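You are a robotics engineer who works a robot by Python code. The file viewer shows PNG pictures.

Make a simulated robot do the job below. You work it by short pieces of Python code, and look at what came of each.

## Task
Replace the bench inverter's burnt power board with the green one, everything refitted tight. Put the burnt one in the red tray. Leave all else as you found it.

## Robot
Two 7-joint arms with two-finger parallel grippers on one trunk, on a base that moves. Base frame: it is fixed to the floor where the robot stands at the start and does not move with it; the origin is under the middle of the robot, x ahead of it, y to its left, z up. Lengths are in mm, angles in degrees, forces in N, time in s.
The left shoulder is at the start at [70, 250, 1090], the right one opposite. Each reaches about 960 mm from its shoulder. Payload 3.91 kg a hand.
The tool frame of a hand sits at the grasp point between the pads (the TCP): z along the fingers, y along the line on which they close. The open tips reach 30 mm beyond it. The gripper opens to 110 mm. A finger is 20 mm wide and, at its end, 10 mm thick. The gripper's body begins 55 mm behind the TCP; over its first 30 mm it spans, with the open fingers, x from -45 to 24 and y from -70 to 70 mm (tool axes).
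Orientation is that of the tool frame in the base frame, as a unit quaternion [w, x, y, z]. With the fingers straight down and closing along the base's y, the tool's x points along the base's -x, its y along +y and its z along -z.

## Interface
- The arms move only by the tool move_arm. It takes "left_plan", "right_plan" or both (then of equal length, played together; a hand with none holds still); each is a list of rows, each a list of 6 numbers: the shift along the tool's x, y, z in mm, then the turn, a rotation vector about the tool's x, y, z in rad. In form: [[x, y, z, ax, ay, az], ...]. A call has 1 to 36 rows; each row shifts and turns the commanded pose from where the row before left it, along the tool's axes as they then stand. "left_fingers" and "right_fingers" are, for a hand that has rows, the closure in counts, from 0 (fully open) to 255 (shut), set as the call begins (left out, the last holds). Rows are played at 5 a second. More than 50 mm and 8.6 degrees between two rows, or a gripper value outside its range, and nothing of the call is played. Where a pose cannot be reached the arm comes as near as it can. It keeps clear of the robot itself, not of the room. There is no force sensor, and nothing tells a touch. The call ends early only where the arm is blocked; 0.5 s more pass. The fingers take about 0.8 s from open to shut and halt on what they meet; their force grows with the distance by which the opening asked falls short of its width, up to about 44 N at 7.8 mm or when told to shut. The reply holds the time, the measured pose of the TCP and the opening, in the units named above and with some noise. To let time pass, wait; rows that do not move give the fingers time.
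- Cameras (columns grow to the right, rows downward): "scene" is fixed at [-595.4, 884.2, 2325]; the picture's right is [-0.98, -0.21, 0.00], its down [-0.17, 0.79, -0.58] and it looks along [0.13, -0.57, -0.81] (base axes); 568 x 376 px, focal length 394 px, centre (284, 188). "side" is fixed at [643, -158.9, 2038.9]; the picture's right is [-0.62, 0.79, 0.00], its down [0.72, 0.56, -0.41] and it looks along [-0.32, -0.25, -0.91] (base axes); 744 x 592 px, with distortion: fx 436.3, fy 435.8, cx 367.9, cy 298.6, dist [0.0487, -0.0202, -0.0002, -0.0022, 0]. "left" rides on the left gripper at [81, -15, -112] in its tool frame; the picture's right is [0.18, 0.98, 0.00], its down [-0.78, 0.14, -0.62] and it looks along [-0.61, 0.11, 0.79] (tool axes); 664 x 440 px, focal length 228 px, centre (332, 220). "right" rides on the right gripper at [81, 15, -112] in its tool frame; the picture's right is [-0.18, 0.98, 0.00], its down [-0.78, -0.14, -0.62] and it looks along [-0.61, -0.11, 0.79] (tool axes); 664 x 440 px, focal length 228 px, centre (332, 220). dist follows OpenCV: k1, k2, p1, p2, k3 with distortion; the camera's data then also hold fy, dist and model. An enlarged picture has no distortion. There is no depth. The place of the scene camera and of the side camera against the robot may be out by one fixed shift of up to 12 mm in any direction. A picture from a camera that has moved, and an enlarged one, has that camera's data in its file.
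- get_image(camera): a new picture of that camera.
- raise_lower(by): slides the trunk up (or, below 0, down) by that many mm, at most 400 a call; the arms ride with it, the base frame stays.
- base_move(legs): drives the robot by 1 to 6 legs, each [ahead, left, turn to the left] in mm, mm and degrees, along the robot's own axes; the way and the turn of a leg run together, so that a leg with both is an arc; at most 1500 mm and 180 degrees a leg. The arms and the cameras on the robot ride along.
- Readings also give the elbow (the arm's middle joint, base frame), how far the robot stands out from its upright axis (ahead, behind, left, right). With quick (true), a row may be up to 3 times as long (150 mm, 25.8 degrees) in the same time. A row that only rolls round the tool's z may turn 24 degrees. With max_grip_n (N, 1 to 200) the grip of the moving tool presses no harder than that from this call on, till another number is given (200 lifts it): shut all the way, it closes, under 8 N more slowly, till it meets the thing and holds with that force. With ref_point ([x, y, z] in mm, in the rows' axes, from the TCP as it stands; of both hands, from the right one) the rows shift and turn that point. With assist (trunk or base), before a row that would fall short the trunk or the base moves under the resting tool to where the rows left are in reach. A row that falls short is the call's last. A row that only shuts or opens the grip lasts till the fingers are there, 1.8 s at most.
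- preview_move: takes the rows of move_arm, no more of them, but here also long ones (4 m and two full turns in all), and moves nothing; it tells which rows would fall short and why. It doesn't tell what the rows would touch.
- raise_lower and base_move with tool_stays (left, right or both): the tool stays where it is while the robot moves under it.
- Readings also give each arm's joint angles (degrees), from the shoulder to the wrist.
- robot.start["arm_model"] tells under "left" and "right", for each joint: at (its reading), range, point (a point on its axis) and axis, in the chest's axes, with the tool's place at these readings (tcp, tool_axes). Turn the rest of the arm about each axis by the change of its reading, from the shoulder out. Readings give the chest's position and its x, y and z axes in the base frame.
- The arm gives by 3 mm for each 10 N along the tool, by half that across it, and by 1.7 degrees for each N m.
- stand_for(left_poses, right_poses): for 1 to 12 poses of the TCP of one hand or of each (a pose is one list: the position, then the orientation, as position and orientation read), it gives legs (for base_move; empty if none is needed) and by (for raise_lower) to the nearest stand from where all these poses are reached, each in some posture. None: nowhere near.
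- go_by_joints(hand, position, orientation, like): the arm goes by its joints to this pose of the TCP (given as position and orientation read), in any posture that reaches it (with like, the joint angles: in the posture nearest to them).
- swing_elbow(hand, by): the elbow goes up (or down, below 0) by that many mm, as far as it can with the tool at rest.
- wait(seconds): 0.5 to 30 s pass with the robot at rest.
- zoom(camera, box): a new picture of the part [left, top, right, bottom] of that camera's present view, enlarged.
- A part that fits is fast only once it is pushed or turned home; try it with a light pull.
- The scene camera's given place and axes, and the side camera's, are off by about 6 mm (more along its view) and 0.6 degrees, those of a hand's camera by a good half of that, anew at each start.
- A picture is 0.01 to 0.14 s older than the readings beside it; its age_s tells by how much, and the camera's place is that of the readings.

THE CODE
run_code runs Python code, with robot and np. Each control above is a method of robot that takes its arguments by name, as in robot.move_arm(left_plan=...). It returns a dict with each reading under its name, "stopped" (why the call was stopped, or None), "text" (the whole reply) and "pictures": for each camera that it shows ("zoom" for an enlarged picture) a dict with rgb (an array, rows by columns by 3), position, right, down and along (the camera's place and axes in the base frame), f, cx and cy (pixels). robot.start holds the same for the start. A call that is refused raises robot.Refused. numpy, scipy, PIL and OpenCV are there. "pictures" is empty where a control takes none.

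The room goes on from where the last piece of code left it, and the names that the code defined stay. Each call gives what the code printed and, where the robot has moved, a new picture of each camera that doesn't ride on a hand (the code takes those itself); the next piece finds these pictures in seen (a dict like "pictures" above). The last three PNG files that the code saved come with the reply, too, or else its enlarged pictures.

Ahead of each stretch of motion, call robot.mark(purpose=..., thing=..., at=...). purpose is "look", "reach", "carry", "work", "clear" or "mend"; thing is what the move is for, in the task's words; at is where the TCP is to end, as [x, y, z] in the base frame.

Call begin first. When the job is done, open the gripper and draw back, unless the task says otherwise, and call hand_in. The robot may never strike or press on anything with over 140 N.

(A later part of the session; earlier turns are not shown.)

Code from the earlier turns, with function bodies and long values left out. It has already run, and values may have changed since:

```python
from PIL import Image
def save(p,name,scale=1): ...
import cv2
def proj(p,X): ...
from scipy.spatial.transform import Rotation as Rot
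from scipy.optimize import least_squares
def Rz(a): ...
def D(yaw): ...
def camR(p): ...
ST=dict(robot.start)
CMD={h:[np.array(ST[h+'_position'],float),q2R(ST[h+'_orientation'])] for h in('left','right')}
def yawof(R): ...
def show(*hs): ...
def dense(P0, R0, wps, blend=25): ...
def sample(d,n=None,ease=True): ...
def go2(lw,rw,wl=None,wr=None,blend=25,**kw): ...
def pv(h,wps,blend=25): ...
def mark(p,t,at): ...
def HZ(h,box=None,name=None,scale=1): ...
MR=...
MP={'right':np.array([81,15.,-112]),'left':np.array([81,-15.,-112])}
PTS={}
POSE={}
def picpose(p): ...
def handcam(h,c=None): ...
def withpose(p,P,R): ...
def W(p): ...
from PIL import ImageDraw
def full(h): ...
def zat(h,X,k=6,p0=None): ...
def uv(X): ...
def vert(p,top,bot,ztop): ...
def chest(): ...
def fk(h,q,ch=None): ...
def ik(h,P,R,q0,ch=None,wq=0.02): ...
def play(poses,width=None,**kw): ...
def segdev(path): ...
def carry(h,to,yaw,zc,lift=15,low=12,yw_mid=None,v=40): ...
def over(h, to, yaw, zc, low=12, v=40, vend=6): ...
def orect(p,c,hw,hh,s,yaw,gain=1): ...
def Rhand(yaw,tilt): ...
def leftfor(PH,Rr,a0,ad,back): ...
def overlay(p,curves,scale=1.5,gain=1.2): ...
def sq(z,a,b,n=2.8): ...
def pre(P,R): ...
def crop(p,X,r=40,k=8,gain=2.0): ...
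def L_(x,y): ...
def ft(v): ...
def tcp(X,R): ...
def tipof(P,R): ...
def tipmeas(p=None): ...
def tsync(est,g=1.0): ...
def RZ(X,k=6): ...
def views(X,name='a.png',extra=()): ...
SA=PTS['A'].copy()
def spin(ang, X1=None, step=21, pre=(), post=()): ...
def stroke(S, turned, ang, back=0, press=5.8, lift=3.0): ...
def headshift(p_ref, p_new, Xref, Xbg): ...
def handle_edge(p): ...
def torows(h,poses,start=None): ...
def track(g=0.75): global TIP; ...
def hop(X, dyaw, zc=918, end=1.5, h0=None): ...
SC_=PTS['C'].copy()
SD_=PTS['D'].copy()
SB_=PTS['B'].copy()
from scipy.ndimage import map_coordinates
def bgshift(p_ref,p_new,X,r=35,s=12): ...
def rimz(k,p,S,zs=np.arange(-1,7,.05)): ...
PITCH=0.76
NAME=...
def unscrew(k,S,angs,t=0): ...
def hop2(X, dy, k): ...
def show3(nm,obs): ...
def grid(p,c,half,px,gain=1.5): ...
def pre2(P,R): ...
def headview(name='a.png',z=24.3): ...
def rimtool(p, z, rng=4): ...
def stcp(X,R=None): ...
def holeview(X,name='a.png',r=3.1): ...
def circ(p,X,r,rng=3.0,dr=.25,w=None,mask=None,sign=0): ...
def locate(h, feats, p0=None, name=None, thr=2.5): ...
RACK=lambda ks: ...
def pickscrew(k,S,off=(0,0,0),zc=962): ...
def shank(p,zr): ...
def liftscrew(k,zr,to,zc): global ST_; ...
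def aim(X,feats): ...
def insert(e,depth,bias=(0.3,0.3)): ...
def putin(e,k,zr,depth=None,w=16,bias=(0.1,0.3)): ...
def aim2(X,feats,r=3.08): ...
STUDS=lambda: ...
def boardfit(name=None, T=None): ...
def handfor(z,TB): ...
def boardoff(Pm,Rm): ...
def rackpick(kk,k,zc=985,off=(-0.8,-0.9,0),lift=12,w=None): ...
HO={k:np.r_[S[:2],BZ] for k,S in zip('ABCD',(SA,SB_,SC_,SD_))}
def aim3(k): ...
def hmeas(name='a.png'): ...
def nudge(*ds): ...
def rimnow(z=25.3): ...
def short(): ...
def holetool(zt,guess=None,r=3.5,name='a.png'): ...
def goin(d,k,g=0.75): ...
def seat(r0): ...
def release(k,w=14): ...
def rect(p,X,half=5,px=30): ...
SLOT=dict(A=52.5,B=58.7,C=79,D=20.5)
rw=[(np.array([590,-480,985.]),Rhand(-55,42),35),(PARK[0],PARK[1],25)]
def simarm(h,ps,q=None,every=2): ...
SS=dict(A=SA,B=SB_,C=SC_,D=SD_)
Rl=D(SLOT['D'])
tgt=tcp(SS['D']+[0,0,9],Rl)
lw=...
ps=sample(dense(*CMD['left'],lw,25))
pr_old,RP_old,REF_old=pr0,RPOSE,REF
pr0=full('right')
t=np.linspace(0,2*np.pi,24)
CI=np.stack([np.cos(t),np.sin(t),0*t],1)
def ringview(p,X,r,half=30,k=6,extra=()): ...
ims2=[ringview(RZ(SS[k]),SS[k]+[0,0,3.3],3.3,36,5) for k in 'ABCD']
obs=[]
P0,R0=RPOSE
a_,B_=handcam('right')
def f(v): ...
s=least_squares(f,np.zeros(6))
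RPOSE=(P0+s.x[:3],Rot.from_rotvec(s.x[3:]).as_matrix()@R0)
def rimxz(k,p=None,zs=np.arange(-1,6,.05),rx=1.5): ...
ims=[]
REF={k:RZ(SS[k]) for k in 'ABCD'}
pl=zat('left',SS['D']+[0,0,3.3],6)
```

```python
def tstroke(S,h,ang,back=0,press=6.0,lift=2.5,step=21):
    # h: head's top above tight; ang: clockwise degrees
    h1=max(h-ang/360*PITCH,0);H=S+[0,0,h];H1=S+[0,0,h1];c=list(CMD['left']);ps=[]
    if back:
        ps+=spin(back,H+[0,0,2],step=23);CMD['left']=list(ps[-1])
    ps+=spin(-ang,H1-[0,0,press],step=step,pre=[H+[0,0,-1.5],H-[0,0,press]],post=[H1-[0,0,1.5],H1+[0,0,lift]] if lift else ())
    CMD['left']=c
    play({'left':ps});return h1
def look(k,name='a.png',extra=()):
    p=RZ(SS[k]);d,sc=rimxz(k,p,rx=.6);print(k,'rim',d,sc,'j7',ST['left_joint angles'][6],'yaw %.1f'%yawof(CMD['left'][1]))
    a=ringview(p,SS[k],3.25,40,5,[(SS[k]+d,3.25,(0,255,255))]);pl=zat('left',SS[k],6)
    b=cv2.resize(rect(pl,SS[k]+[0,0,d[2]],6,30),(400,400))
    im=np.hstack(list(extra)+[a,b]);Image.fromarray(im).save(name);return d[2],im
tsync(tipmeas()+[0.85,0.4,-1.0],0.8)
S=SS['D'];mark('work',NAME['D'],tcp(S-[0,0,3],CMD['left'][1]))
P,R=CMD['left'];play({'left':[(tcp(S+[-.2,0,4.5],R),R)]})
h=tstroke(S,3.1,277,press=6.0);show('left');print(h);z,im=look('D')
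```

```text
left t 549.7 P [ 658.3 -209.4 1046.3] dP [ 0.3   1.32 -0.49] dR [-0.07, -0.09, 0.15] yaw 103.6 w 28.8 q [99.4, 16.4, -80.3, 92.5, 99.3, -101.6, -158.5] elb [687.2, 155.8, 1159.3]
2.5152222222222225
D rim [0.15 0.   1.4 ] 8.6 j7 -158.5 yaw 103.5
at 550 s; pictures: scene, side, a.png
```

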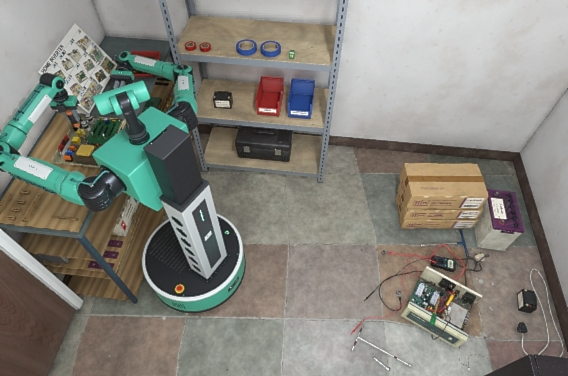

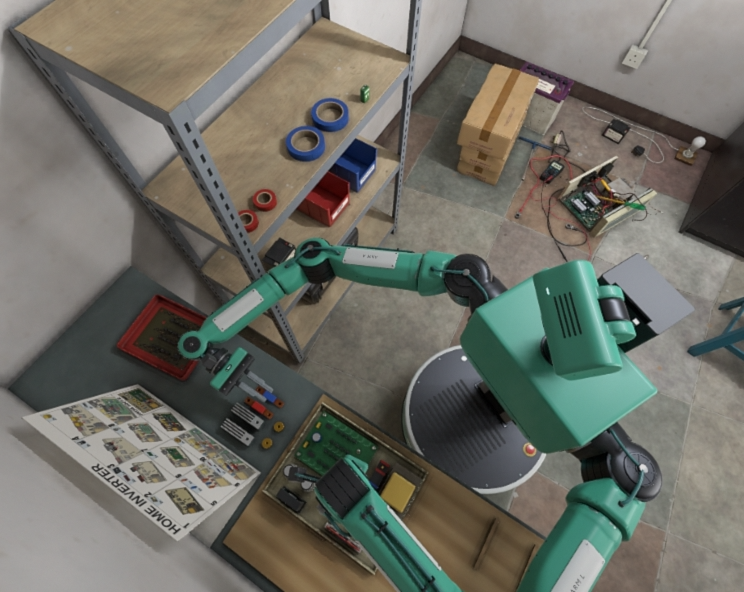

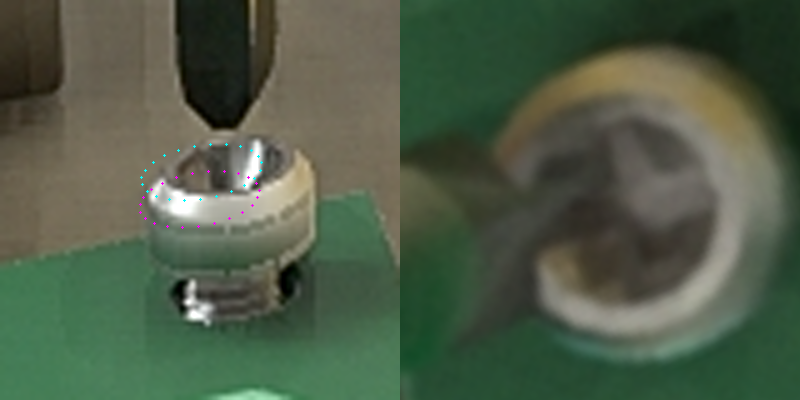

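```python
def shiftof(k,p,r=75,s=14):
    ref=REF[k];u,v=proj(W(ref),SS[k]);ui,vi=int(round(u)),int(round(v))
    g0=cv2.GaussianBlur(ref['rgb'].astype(np.float32).mean(2),(0,0),1.0);g1=cv2.GaussianBlur(p['rgb'].astype(np.float32).mean(2),(0,0),1.0)
    def feat(g):
        l=np.log(g+20);return np.dstack([cv2.Sobel(l,cv2.CV_32F,1,0),cv2.Sobel(l,cv2.CV_32F,0,1)])
    f0,f1=feat(g0),feat(g1);m=np.ones(g0.shape,np.uint8)
    a=proj(W(ref),SS[k]+[0,0,-6]);b=proj(W(ref),SS[k]+[0,0,60]);wd=int(ref['f']/np.linalg.norm(SS[k]-W(ref)['position'])*14)
    cv2.line(m,tuple(int(x) for x in a),tuple(int(x) for x in b),0,wd)
    du,dv=int(round(p['cx']-ref['cx'])),int(round(p['cy']-ref['cy']))
    sl=(slice(vi-r,vi+r),slice(ui-r,ui+r));T=f0[sl]*m[sl][...,None]
    I=f1[vi+dv-r-s:vi+dv+r+s,ui+du-r-s:ui+du+r+s]
    c=sum(cv2.matchTemplate(np.ascontiguousarray(I[...,j]),np.ascontiguousarray(T[...,j]),cv2.TM_CCORR) for j in range(2))
    c=cv2.resize(c,None,fx=5,fy=5,interpolation=cv2.INTER_CUBIC);l=cv2.minMaxLoc(c)[3]
    return np.array([(l[0]-2)/5-s+du-(p['cx']-ref['cx']),(l[1]-2)/5-s+dv-(p['cy']-ref['cy'])])
def RZk(k):
    p=RZ(SS[k]);sh=shiftof(k,p);p=dict(p);p['cx']+=sh[0];p['cy']+=sh[1];p['sh']=sh;return p
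def look(k,name='a.png',extra=()):
    p=RZk(k);d,sc=rimxz(k,p,rx=.45);print(k,'shift',p['sh'],'rim',d,sc,'j7',ST['left_joint angles'][6],'yaw %.1f'%yawof(CMD['left'][1]))
    a=ringview(p,SS[k],3.25,40,5,[(SS[k]+d,3.25,(0,255,255)),(HO[k],3.5,(255,255,0))]);pl=zat('left',SS[k],6)
    b=cv2.resize(rect(pl,SS[k]+[0,0,d[2]],6,30),(400,400))
    im=np.hstack(list(extra)+[a,b]);Image.fromarray(im).save(name);return d[2],im
z,im=look('D',extra=[ringview(REF['D'],SS['D'],3.25,40,5,[(HO['D'],3.5,(255,255,0))])])
```

```text
D shift [7.2 1.8] rim [-0.45  0.    2.05] 7.9 j7 -158.5 yaw 103.5
at 550 s; pictures: a.png
```

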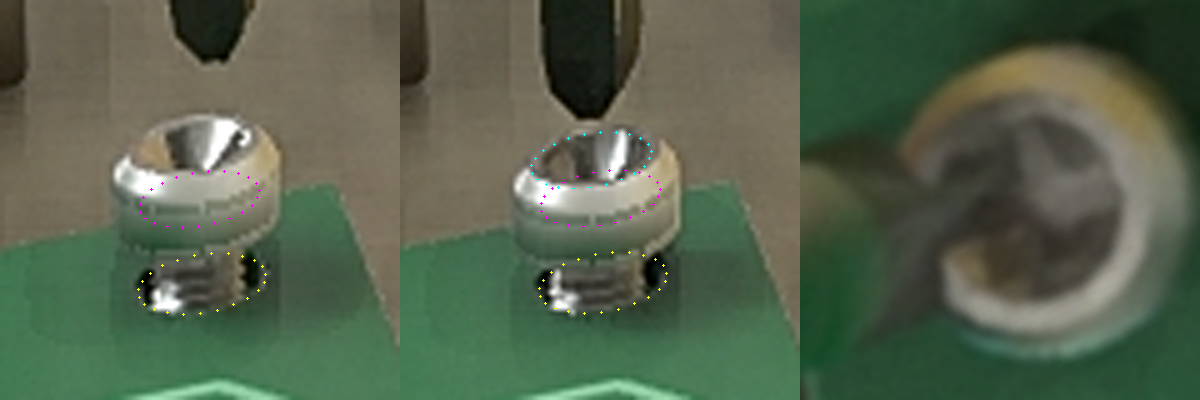

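```python
H0=dict(A=3.15,B=3.1,C=3.0,D=3.1)
def headz(k,p):
    ref=REF[k];X=SS[k]+[0,0,H0[k]-2.2];w=W(ref);u,v=proj(w,X);pm=ref['f']/np.linalg.norm(X-w['position'])
    def feat(q):
        l=np.log(cv2.GaussianBlur(q['rgb'].astype(np.float32).mean(2),(0,0),.8)+20);gn=(q['rgb'][...,1].astype(np.float32)-q['rgb'][...,0])/(q['rgb'][...,1]+5.)
        return l
    f0,f1=feat(ref),feat(p)
    t=np.linspace(0,2*np.pi,120,endpoint=False);ci=np.stack([np.cos(t),np.sin(t),0*t],1);vd=X-w['position'];vd[2]=0;vd/=np.linalg.norm(vd);ci=ci[ci@vd<-0.15]
    pts=np.concatenate([SS[k]+[0,0,H0[k]-z]+ci*r for z,r in((0,2.7),(0,3.0),(0,3.3),(.3,3.7),(.6,4.0),(1.0,4.25),(1.4,4.4),(1.9,4.45),(2.4,4.45),(2.9,4.45),(3.4,4.45),(3.9,4.45))])
    sm=lambda f,q:map_coordinates(f,[q[:,1]-.5,q[:,0]-.5],order=1)
    a=sm(f0,proj(w,pts));a=a-a.mean();best=(-9,)
    for dx in np.arange(-.9,.91,.15):
        for dz in np.arange(-4.5,1,.05):
            b=sm(f1,proj(W(p),pts+[dx,0,dz]));b=b-b.mean();c=a@b/np.sqrt((a@a)*(b@b))
            if c>best[0]: best=(c,dx,dz)
    return H0[k]+best[2],best[1],best[0]
def tipoff(k,h):
    pl=zat('left',SS[k],6);Pm,Rm=picpose(pl);y=np.radians(yawof(Rm))
    c,sc=circ(pl,SS[k]+[0,0,h],2.65,rng=2.2,mask=lambda t:np.cos(t-y)<0.55,sign=1,dr=.3)
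    return tipof(Pm,Rm)-c,sc,pl,c
def look(k,name='a.png',extra=(),g=0.0):
    p=RZk(k);h,dx,c=headz(k,p);track(0);o,sc,pl,cc=tipoff(k,h)
    print(k,'h %.2f dx %.2f c %.2f'%(h,dx,c),'tipoff',o,round(sc,1),'j7',ST['left_joint angles'][6],'yaw %.1f'%yawof(CMD['left'][1]))
    if g and sc>3 and np.hypot(*o[:2])<3: tsync(SS[k]+[0,0,h]+o,g)
    a=ringview(p,SS[k],3.25,40,5,[(SS[k]+[0,0,h],3.25,(0,255,255)),(HO[k],3.5,(255,255,0))])
    b=cv2.resize(rect(pl,cc,6,30),(400,400))
    im=np.hstack(list(extra)+[a,b]);Image.fromarray(im).save(name);return h,im
h,im=look('D',g=0.5)
assert abs(h-2.5)<.3
ims=[]
for i in range(3):
    he=tstroke(S,h,270,back=270);h,im=look('D',g=0.4);ims.append(im)
    if abs(h-he)>.3: break
Image.fromarray(np.vstack(ims)).save('a.png')
```

```text
slide 4.4 side -21.7 tip err [ 0.41  1.   -0.26]
D h 2.40 dx 0.00 c 0.92 tipoff [0.71 2.15 2.66] 7.3 j7 -158.5 yaw 103.5
slide 4.3 side -22.2 tip err [-1.25  1.62  1.05]
D h 1.75 dx 0.15 c 0.91 tipoff [-2.05  1.72  3.56] 7.2 j7 -158.7 yaw 103.5
slide 4.4 side -21.9 tip err [ 0.06  0.25 -0.33]
D h 1.35 dx -0.15 c 0.93 tipoff [-0.54  0.4   2.1 ] 6.6 j7 -158.6 yaw 103.5
slide 4.5 side -21.7 tip err [ 0.22  1.4  -0.23]
D h 0.75 dx -0.15 c 0.91 tipoff [-0.08  1.6   2.31] 6.8 j7 -158.6 yaw 103.5
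at 568 s; pictures: scene, side, a.png
```

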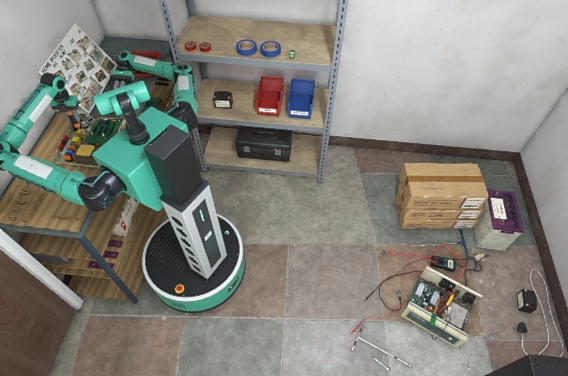

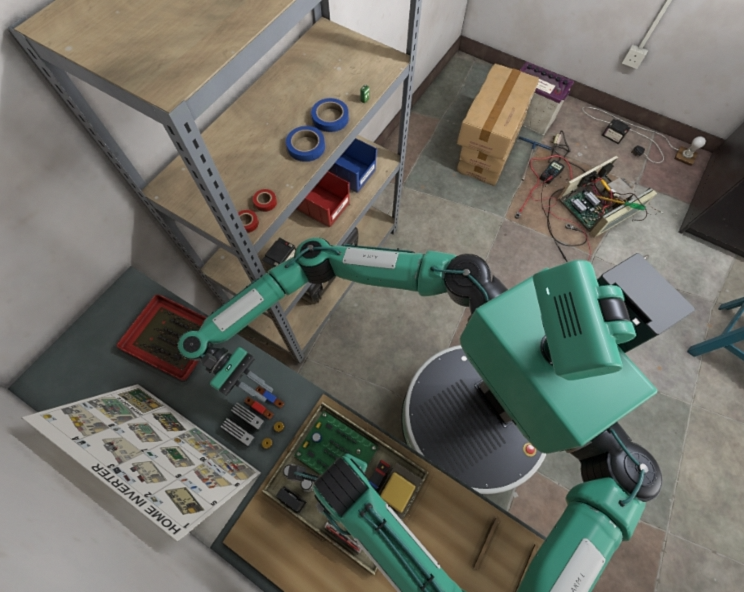

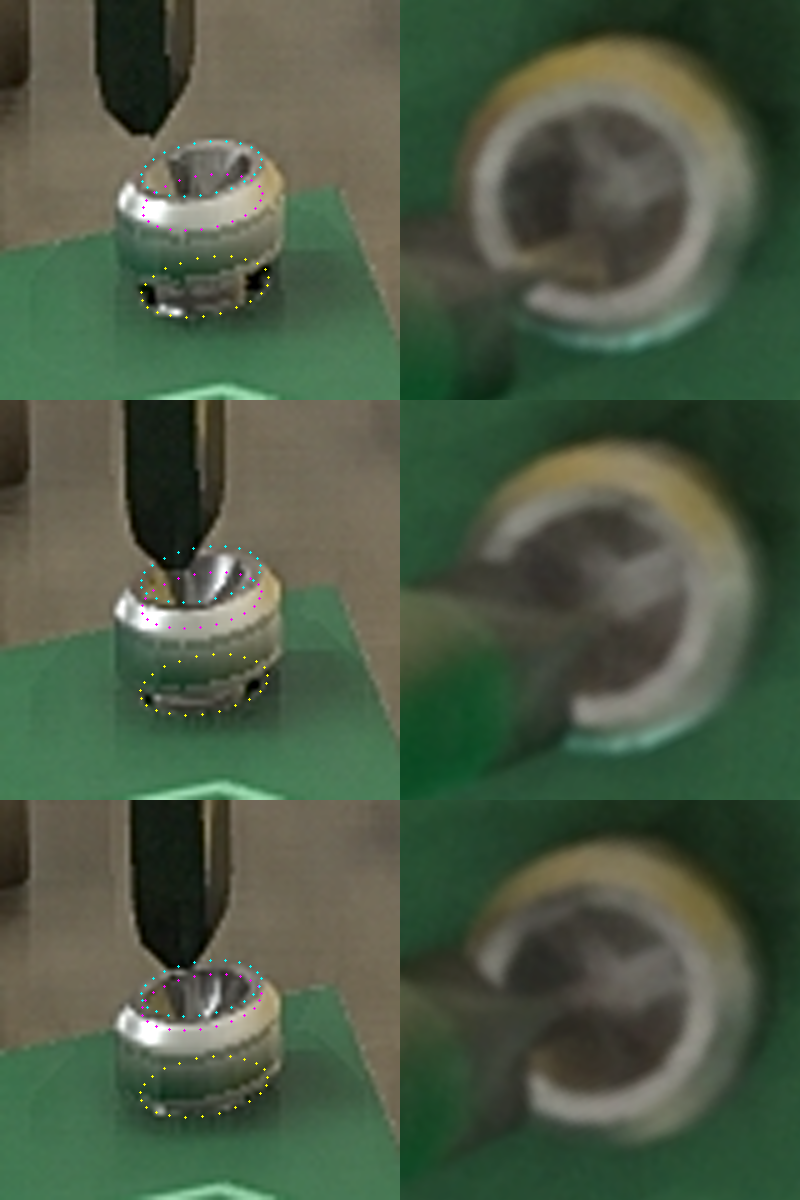

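```python
def state(k,name='a.png',extra=()):
    ms=[]
    for i in range(4):
        p=full('left');R=camR(p)@MR['left'].T;U,_,Vt=np.linalg.svd(R);R=U@Vt;ms.append((p['position']-R@MP['left'],R))
    P=np.mean([m[0] for m in ms],0);R=Rot.from_matrix([m[1] for m in ms]).mean().as_matrix()
    e=np.degrees(Rot.from_matrix(R@CMD['left'][1].T).as_rotvec())
    print('tip-S',tipof(P,R)-SS[k],'cmd',tipof(*CMD['left'])-SS[k],'dR',e,'j7',ST['left_joint angles'][6])
    return look(k,name,extra)
he=tstroke(S,0.7,270,back=270,press=7.5,lift=0);h,im=state('D')
```

```text
tip-S [ 0.32 -1.3  -1.37] cmd [ 0.    0.   -7.37] dR [ 0.05 -0.35  0.22] j7 -158.7
slide 4.5 side -22.1 tip err [ 0.71 -1.07  6.17]
D h -0.30 dx 0.15 c 0.76 tipoff [ 0.56 -0.32 -0.87] 6.7 j7 -158.7 yaw 103.5
at 574 s; pictures: scene, side, a.png
```

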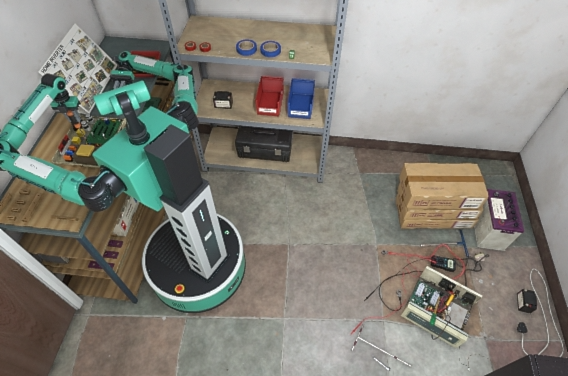

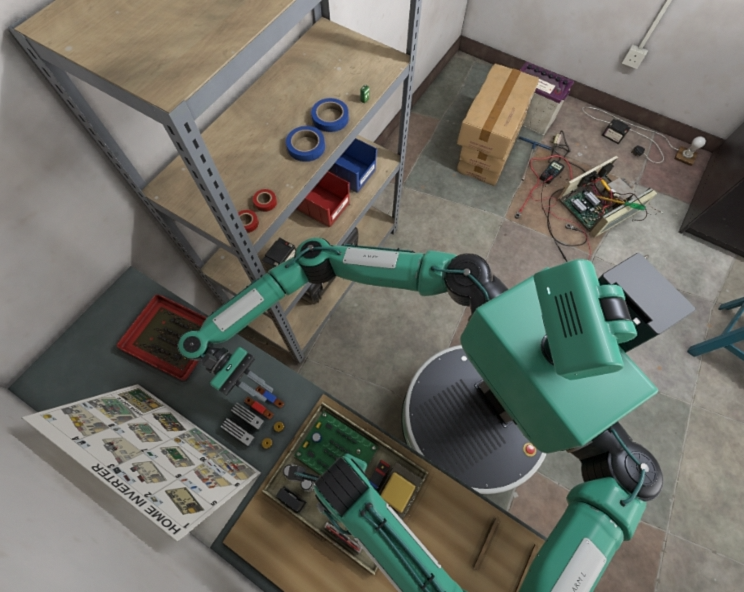

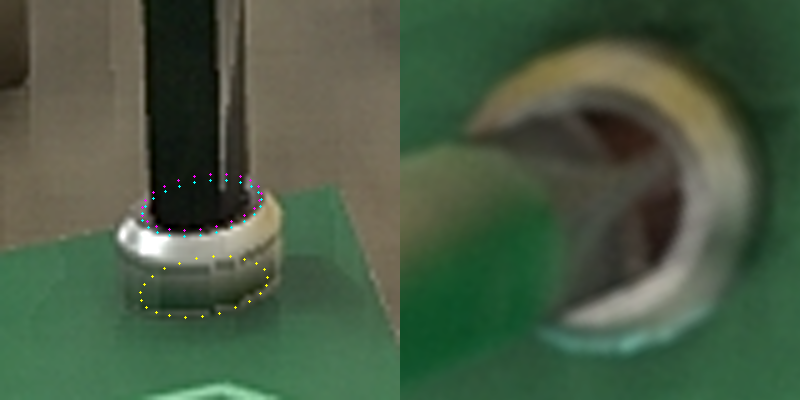

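```python
def feel(k):
    ms=[]
    for i in range(5):
        p=full('left');R=camR(p)@MR['left'].T;U,_,Vt=np.linalg.svd(R);R=U@Vt;ms.append((p['position']-R@MP['left'],R))
    P=np.mean([m[0] for m in ms],0);R=Rot.from_matrix([m[1] for m in ms]).mean().as_matrix()
    e=np.degrees(Rot.from_matrix(R@CMD['left'][1].T).as_rotvec());tz=tipof(P,R)-SS[k]
    print('yaw %.1f'%yawof(CMD['left'][1]),'tip-S',tz,'cmdz %.1f'%(tipof(*CMD['left'])-SS[k])[2],'dR',e,'j7',ST['left_joint angles'][6])
    pl=zat('left',SS[k],6);im=np.vstack([ringview(RZk(k),SS[k],3.25,30,5),cv2.resize(rect(pl,SS[k],6,30),(300,300))])
    return tz[2],e[2],im
P,R=CMD['left'];play({'left':[(tcp(S+[0,0,-1.5],R),R),(tcp(S+[0,0,2.5],R),R)]})
tstroke(S,0,40,back=180,press=7.5,lift=0);z,e,im=feel('D');ims=[im]
for i in range(2):
    if e>0.6 or z>-0.4: break
    play({'left':spin(-35,step=12)});z,e,im=feel('D');ims.append(im)
Image.fromarray(np.hstack(ims)).save('a.png')
```

```text
yaw -116.5 tip-S [ 1.14 -0.1  -1.23] cmdz -7.5 dR [ 0.37 -0.05  0.37] j7 -20.5
yaw -151.5 tip-S [1.16 0.92 0.09] cmdz -7.5 dR [ 0.5  -0.14  0.33] j7 -55.0
at 579 s; pictures: scene, side, a.png
```

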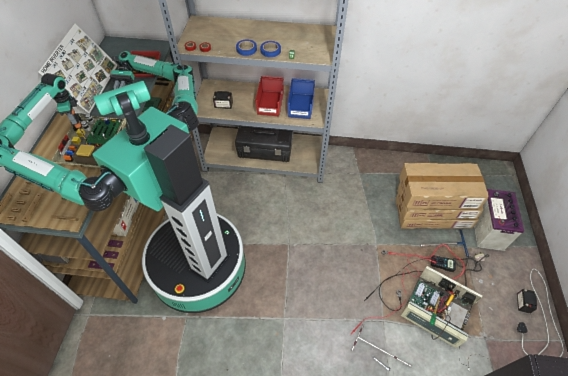

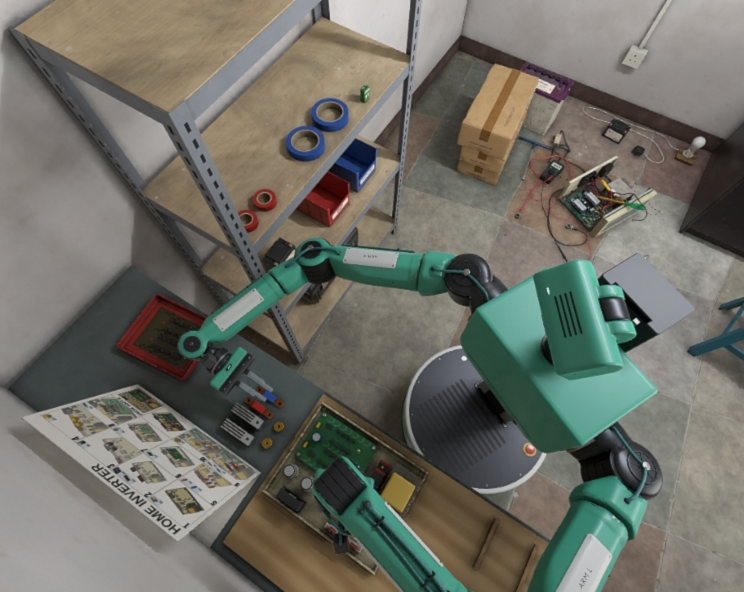

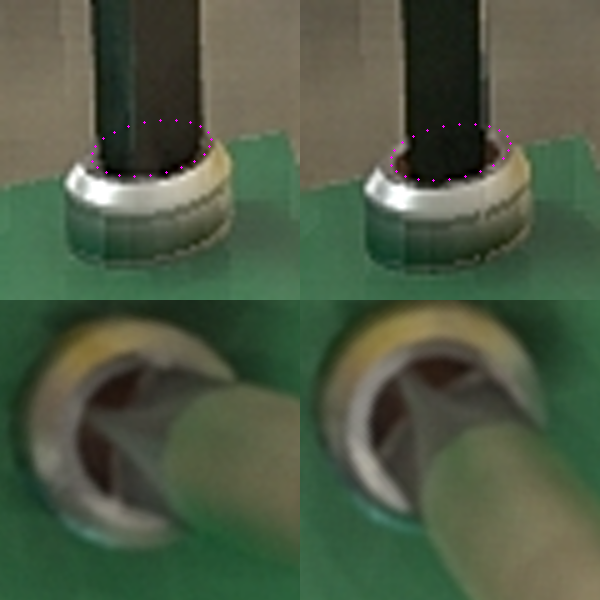

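```python
P,R=CMD['left'];play({'left':[(tcp(S+[0,0,-1.5],R),R),(tcp(S+[0,0,6],R),R)]})
def slotview(k,h=0,name='b.png'):
    o,sc,pl,cc=tipoff(k,h);ims=[]
    acc=np.mean([rect(zat('left',SS[k],6),cc,5,30).astype(np.float32) for i in range(1)],0)
    im=Image.fromarray(np.clip((acc-30)*1.4,0,255).astype(np.uint8)).resize((600,600),Image.LANCZOS);dr=ImageDraw.Draw(im)
    for a in range(0,360,15):
        r0,r1=(3.5,4.3) if a%45==0 else (3.5,3.8)
        dr.line([(300-60*r*np.sin(np.radians(a)),300-60*r*np.cos(np.radians(a))) for r in(r0,r1)],fill=(255,0,255))
    p=RZk(k);b=ringview(p,SS[k]+[0,0,h],3.25,25,12)
    Image.fromarray(np.hstack([np.array(im),b])).save(name);print('tipoff',o)
h,im=look('D');slotview('D')
```

```text
slide 4.1 side -21.7 tip err [ 1.1  -1.39 -0.44]
D h 0.20 dx -0.45 c 0.90 tipoff [ 0.4  -1.29  5.02] 7.6 j7 -55.4 yaw -151.5
tipoff [ 0.45 -1.24  5.22]
at 580 s; pictures: scene, side, a.png, b.png
```

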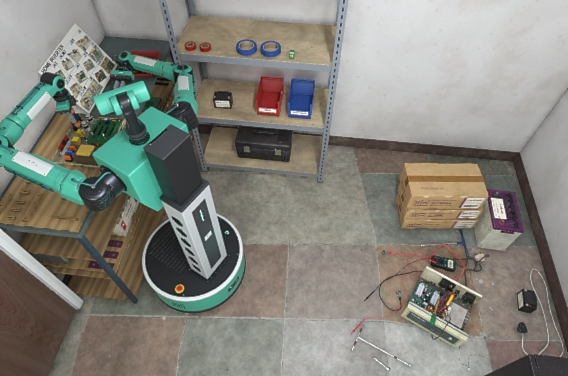

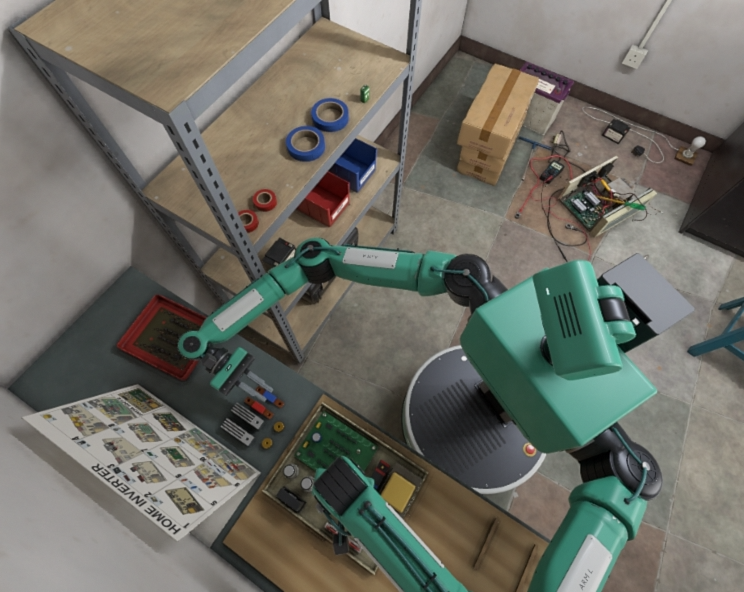

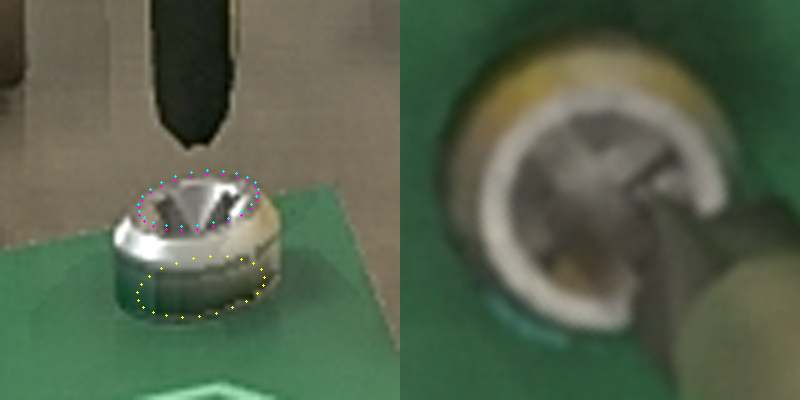

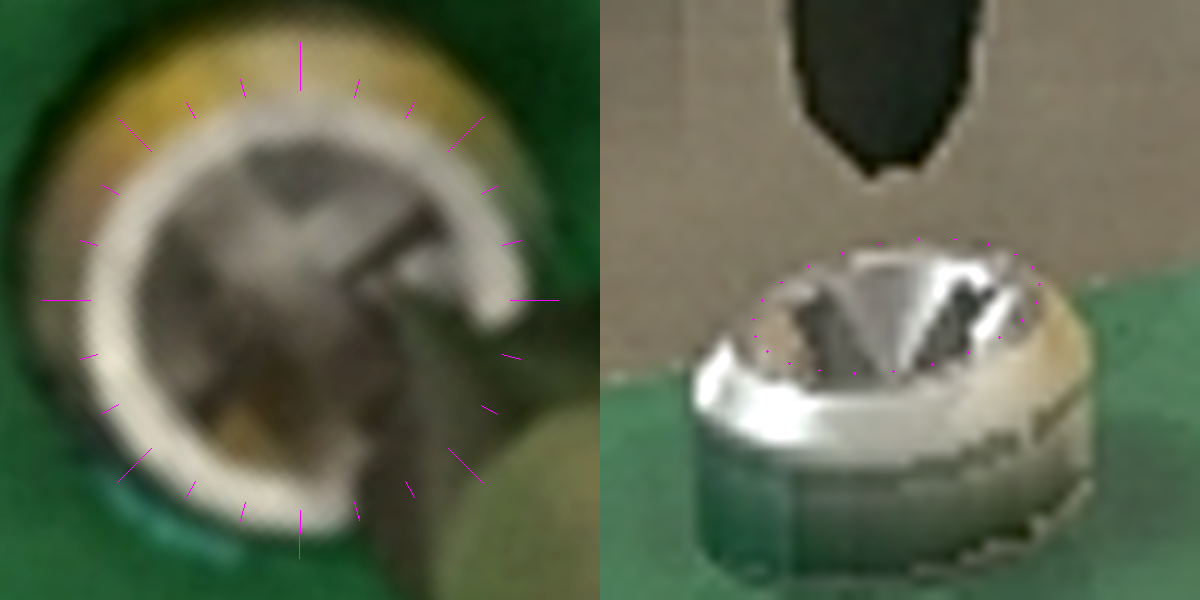

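```python
tsync(S+[0.45,-1.25,5.1],0.7)
P,R=CMD['left'];R1=D(-130.5)
ps=[(tcp(S+[0,0,2.5],R@Rz(-10.5)),R@Rz(-10.5)),(tcp(S+[0,0,1.0],R1),R1)]
Rm=[D(-151.5+7*i) for i in(1,2,3)]
ps=[(tcp(S+[0,0,z],r),r) for z,r in zip((4,2.5,1.0),Rm)]+[(tcp(S+[0,0,z],R1),R1) for z in(-2.5,-7,-12)]
play({'left':ps});z,e,im=feel('D');ims=[im]
for i in range(3):
    play({'left':spin(-15,step=8)});z1,e,im=feel('D');ims.append(im)
    if z1>z+0.7: break
Image.fromarray(np.hstack(ims)).save('a.png')
```

```text
yaw -130.5 tip-S [ 0.88 -0.6  -0.53] cmdz -12.0 dR [ 0.06 -0.44  0.31] j7 -34.3
yaw -145.5 tip-S [ 0.69  0.29 -1.34] cmdz -12.0 dR [ 0.34 -0.35  0.39] j7 -49.1
yaw -160.5 tip-S [ 0.01 -0.62 -1.97] cmdz -12.0 dR [-0.03 -0.36  0.33] j7 -64.0
yaw -175.5 tip-S [ 0.23 -1.23 -1.8 ] cmdz -12.0 dR [-0.11 -0.58  0.4 ] j7 -78.3
at 583 s; pictures: scene, side, a.png
```

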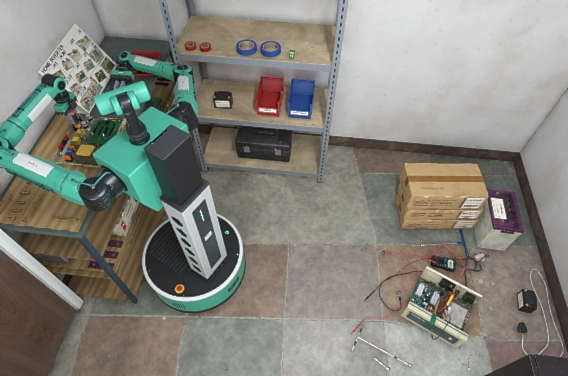

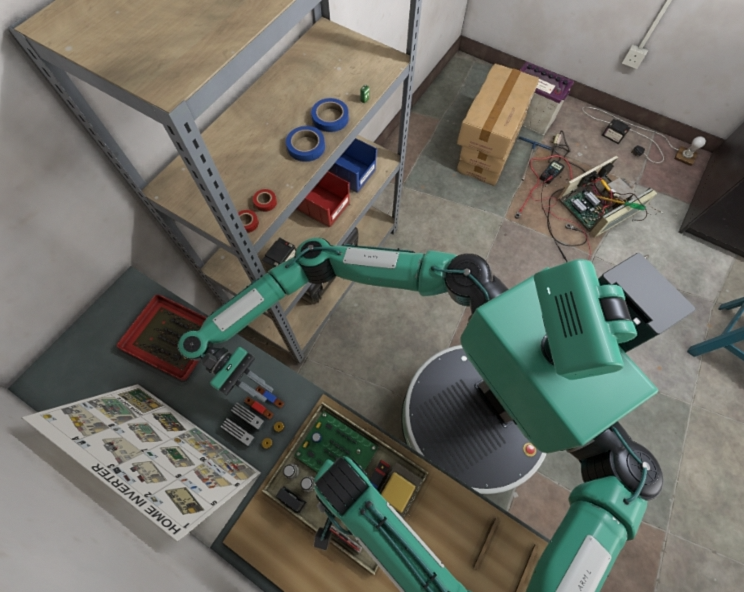

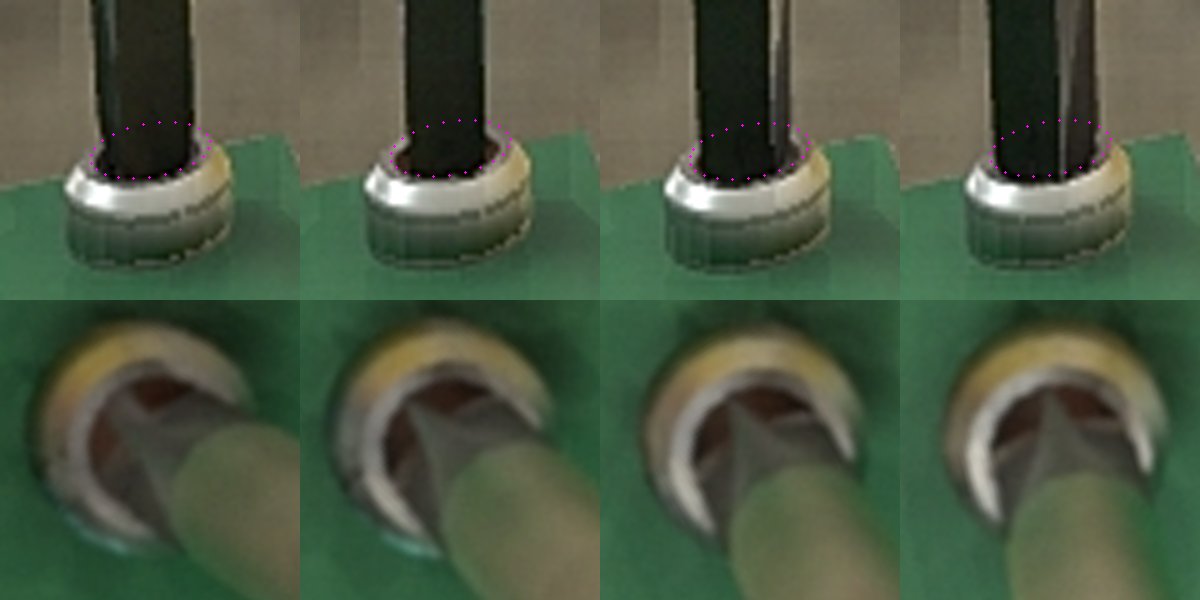

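```python
track(0);z,e,im=feel('D')
p=RZk('D');a=ringview(p,S,3.25,30,10)
pl=zat('left',S,6);b=cv2.resize(rect(pl,S,6,30),(600,600),interpolation=cv2.INTER_CUBIC)
Image.fromarray(np.hstack([a,np.clip((b.astype(float)-20)*1.5,0,255).astype(np.uint8)])).save('a.png')
HZ('left',[230,80,452,228],'b.png',1.3);
```

```text
slide 4.2 side -23.2 tip err [ 0.32 -0.41  9.98]
yaw -175.5 tip-S [ 0.23 -1.23 -1.75] cmdz -12.0 dR [-0.11 -0.58  0.4 ] j7 -78.3
at 583 s; pictures: a.png, b.png
```

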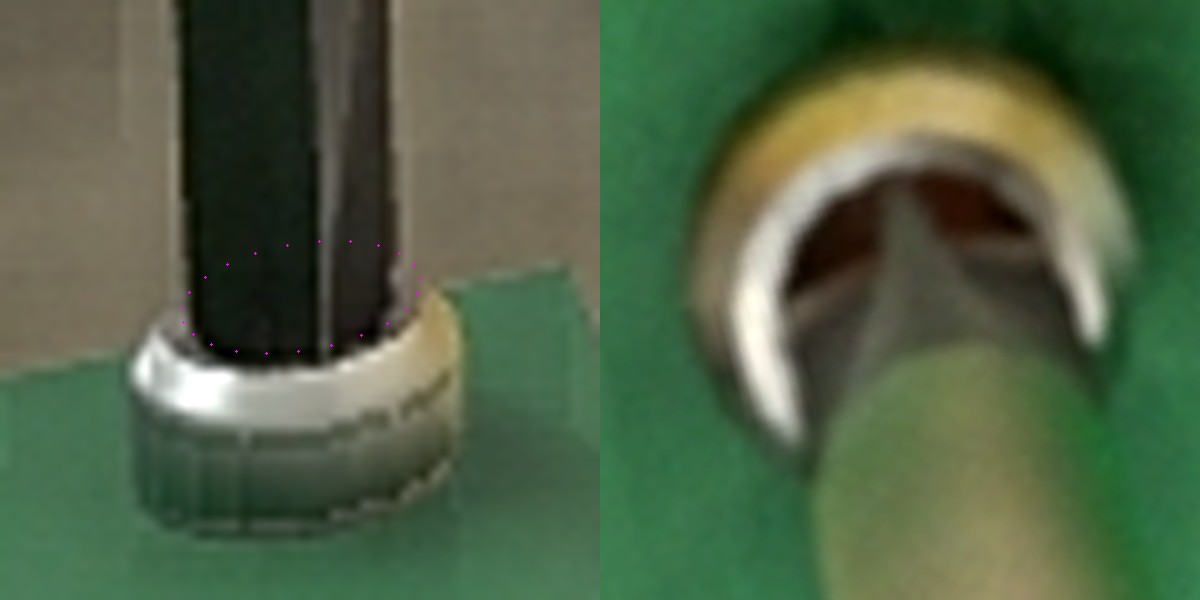

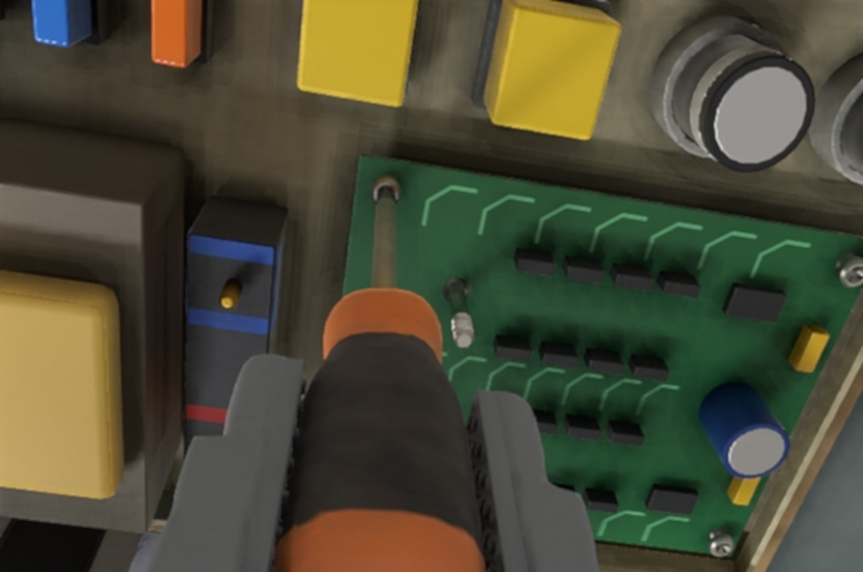

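```python
z0=-1.8;ims=[]
for i in range(4):
    play({'left':spin(-20,step=10)});z1,e,im=feel('D');ims.append(im)
    if z1>z0+0.9 or e>1.0: break
Image.fromarray(np.hstack(ims)).save('a.png')
```

```text
yaw 164.5 tip-S [ 0.48 -1.1  -1.36] cmdz -12.0 dR [ 0.01 -0.39  0.57] j7 -98.1
yaw 144.5 tip-S [ 0.38 -1.21 -1.33] cmdz -12.0 dR [ 0.1  -0.31  1.05] j7 -117.6
at 585 s; pictures: scene, side, a.png
```

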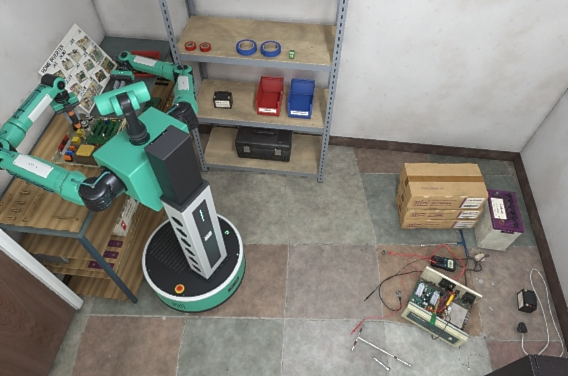

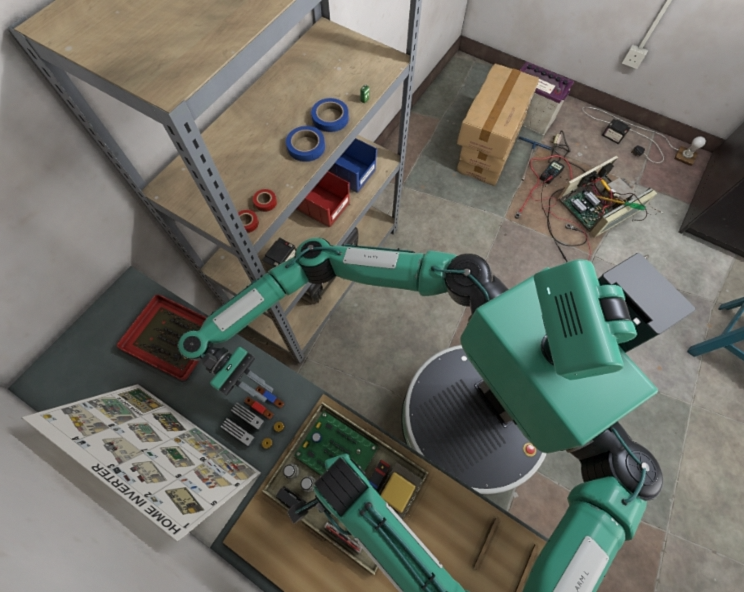

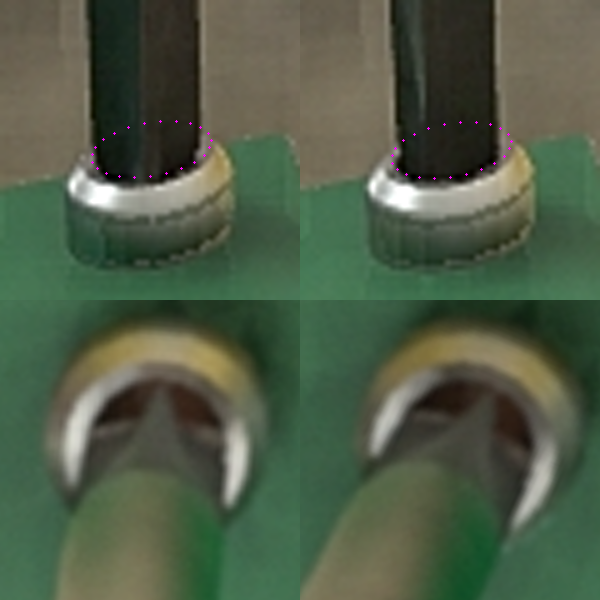

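```python
ims=[]
play({'left':spin(-14,step=7)});z1,e,im=feel('D');ims.append(im);track(0)
pl=zat('left',S,6);b=cv2.resize(rect(pl,S,6,30),(600,600),interpolation=cv2.INTER_CUBIC)
Image.fromarray(np.hstack([im,np.clip((b.astype(float)-20)*1.5,0,255).astype(np.uint8)])).save('a.png')
```

```text
yaw 130.5 tip-S [ 1.09 -1.38 -1.51] cmdz -12.0 dR [-0.02 -0.35  1.34] j7 -131.0
slide 4.3 side -22.8 tip err [ 1.12 -0.72 10.65]
at 586 s; pictures: scene, side, a.png
```

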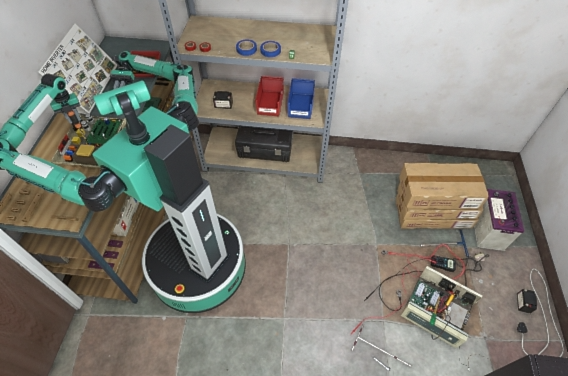

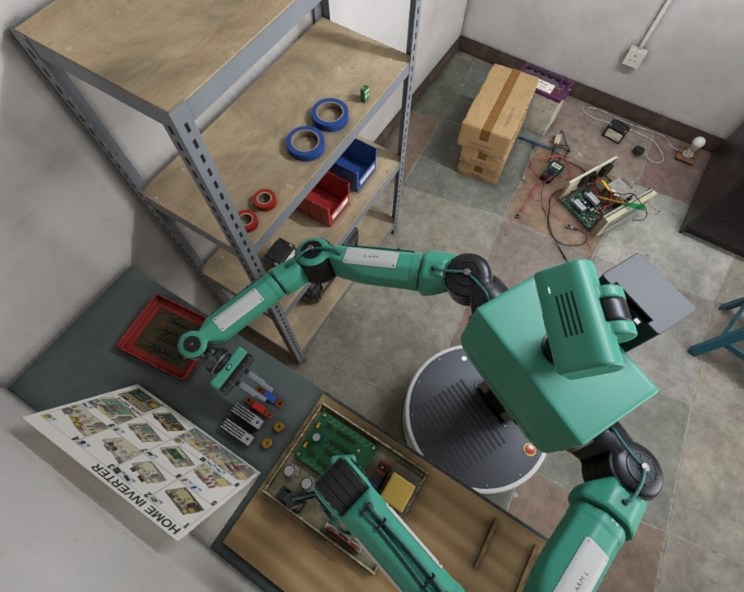

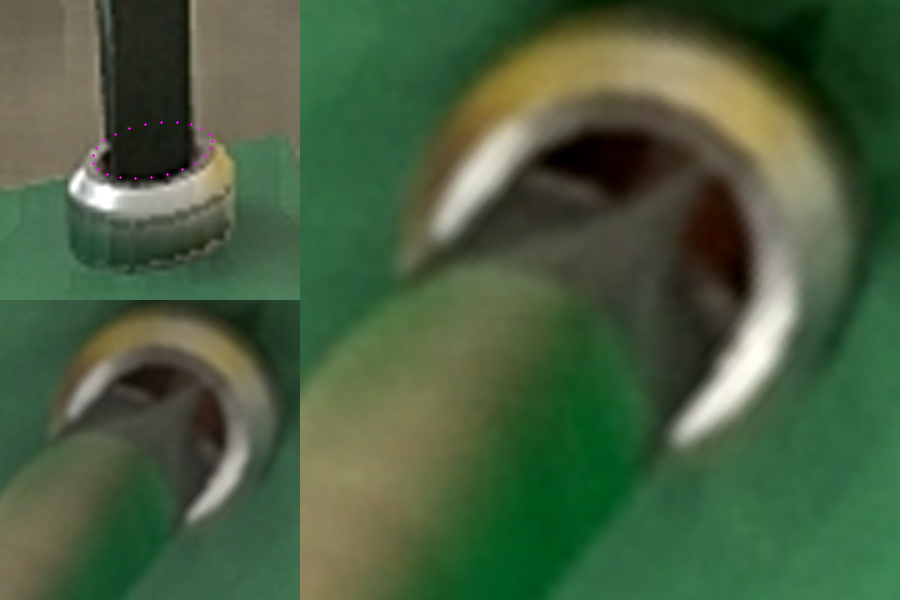

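```python
def unseat(k,z=6):
    S=SS[k];R=CMD['left'][1]@Rz(-3);play({'left':[(tcp(S+[0,0,-6],R),R),(tcp(S+[0,0,-1],R),R),(tcp(S+[0,0,z],R),R)]})
mark('clear',NAME['D'],tcp(S+[0,0,6],CMD['left'][1]));unseat('D');h,im=look('D');slotview('D')
```

```text
slide 4.2 side -22.4 tip err [0.35 0.22 0.21]
D h 0.25 dx -0.75 c 0.81 tipoff [-0.25  0.82  5.86] 9.1 j7 -129.4 yaw 133.5
tipoff [-0.15  0.77  6.11]
at 587 s; pictures: scene, side, a.png, b.png
```

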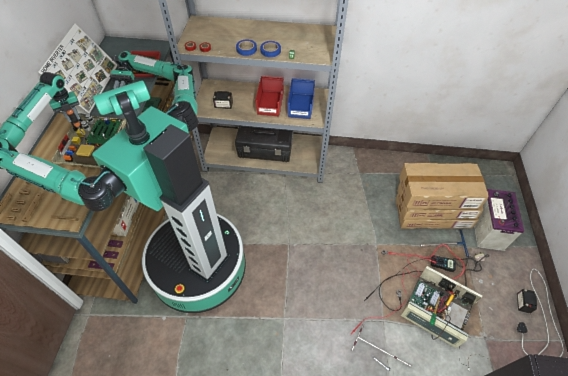

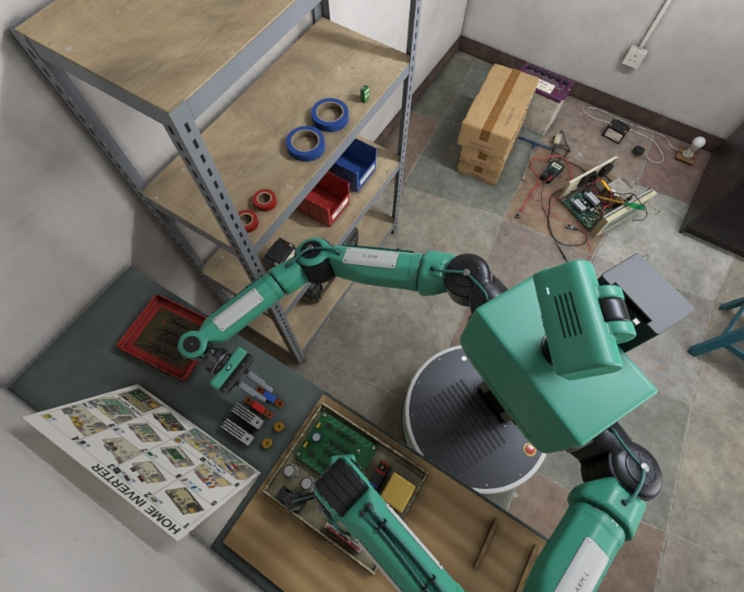

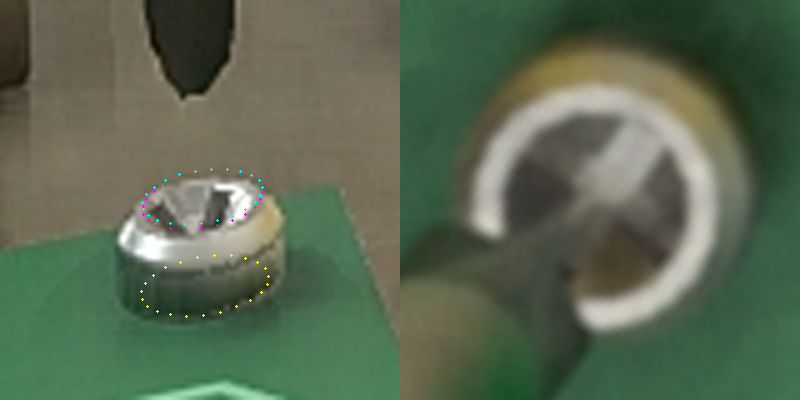

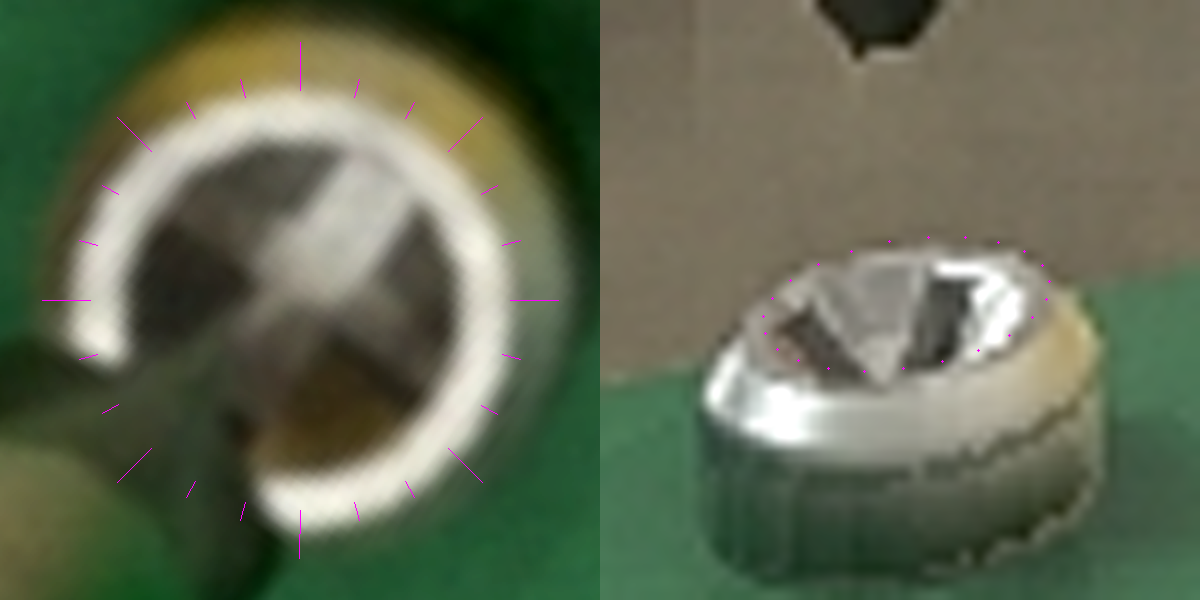

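```python
def hop2(X,dyaw,zc=903,end=3.0):
    P,R=CMD['left'];X0=tipof(P,R);X=np.array(X,float)
    wp=[(np.r_[X0[:2],zc-8],None),(np.r_[X0[:2]*.9+X[:2]*.1,zc],None),(np.r_[X0[:2]*.1+X[:2]*.9,zc],None),(np.r_[X[:2],zc-8],None),(X+[0,0,11],None)]
    Ps,_,_=dense(X0,np.eye(3),wp,6);s=np.r_[0,np.cumsum(np.linalg.norm(np.diff(Ps,axis=0),axis=1))]
    n=int(max(np.ceil(abs(dyaw)/19),np.ceil(s[-1]/25),4));t=np.arange(1,n+1)/n;ps=[]
    for a in t:
        b=.5*a+.5*(3*a*a-2*a**3)
        Xi=np.array([np.interp(b*s[-1],s,Ps[:,j]) for j in range(3)]);Rn=R@Rz(-dyaw*a);ps.append((tcp(Xi,Rn),Rn))
    Rn=D(yawof(Rn))
    return ps+[(tcp(X+[0,0,6.5],Rn),Rn),(tcp(X+[0,0,end],Rn),Rn)]
k='C';S=SS[k];ps=hop2(S+[0,0,H0[k]],439-133.5)
print(robot.preview_move(left_plan=torows('left',ps))['text'])
mark('reach',NAME[k],ps[-1][0]);play({'left':ps},quick=True);show('left')
h,im=look(k);slotview(k,H0[k])
```

```text
every row is in reach
left t 591.2 P [ 674.9 -361.6 1046.6] dP [ 0.6   0.2  -1.23] dR [0.32, -0.03, 0.29] yaw 79.3 w 28.8 q [119.8, -9.9, -116.1, 59.2, 131.0, -81.7, 158.4] elb [581.6, -0.2, 1282.9]
slide 5.8 side -21.0 tip err [ 0.01  0.2  -0.73]
C h 2.95 dx 0.00 c 0.97 tipoff [0.11 1.1  4.  ] 5.8 j7 158.4 yaw 79.0
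tipoff [0.11 1.1  3.95]
at 591 s; pictures: scene, side, a.png, b.png
```

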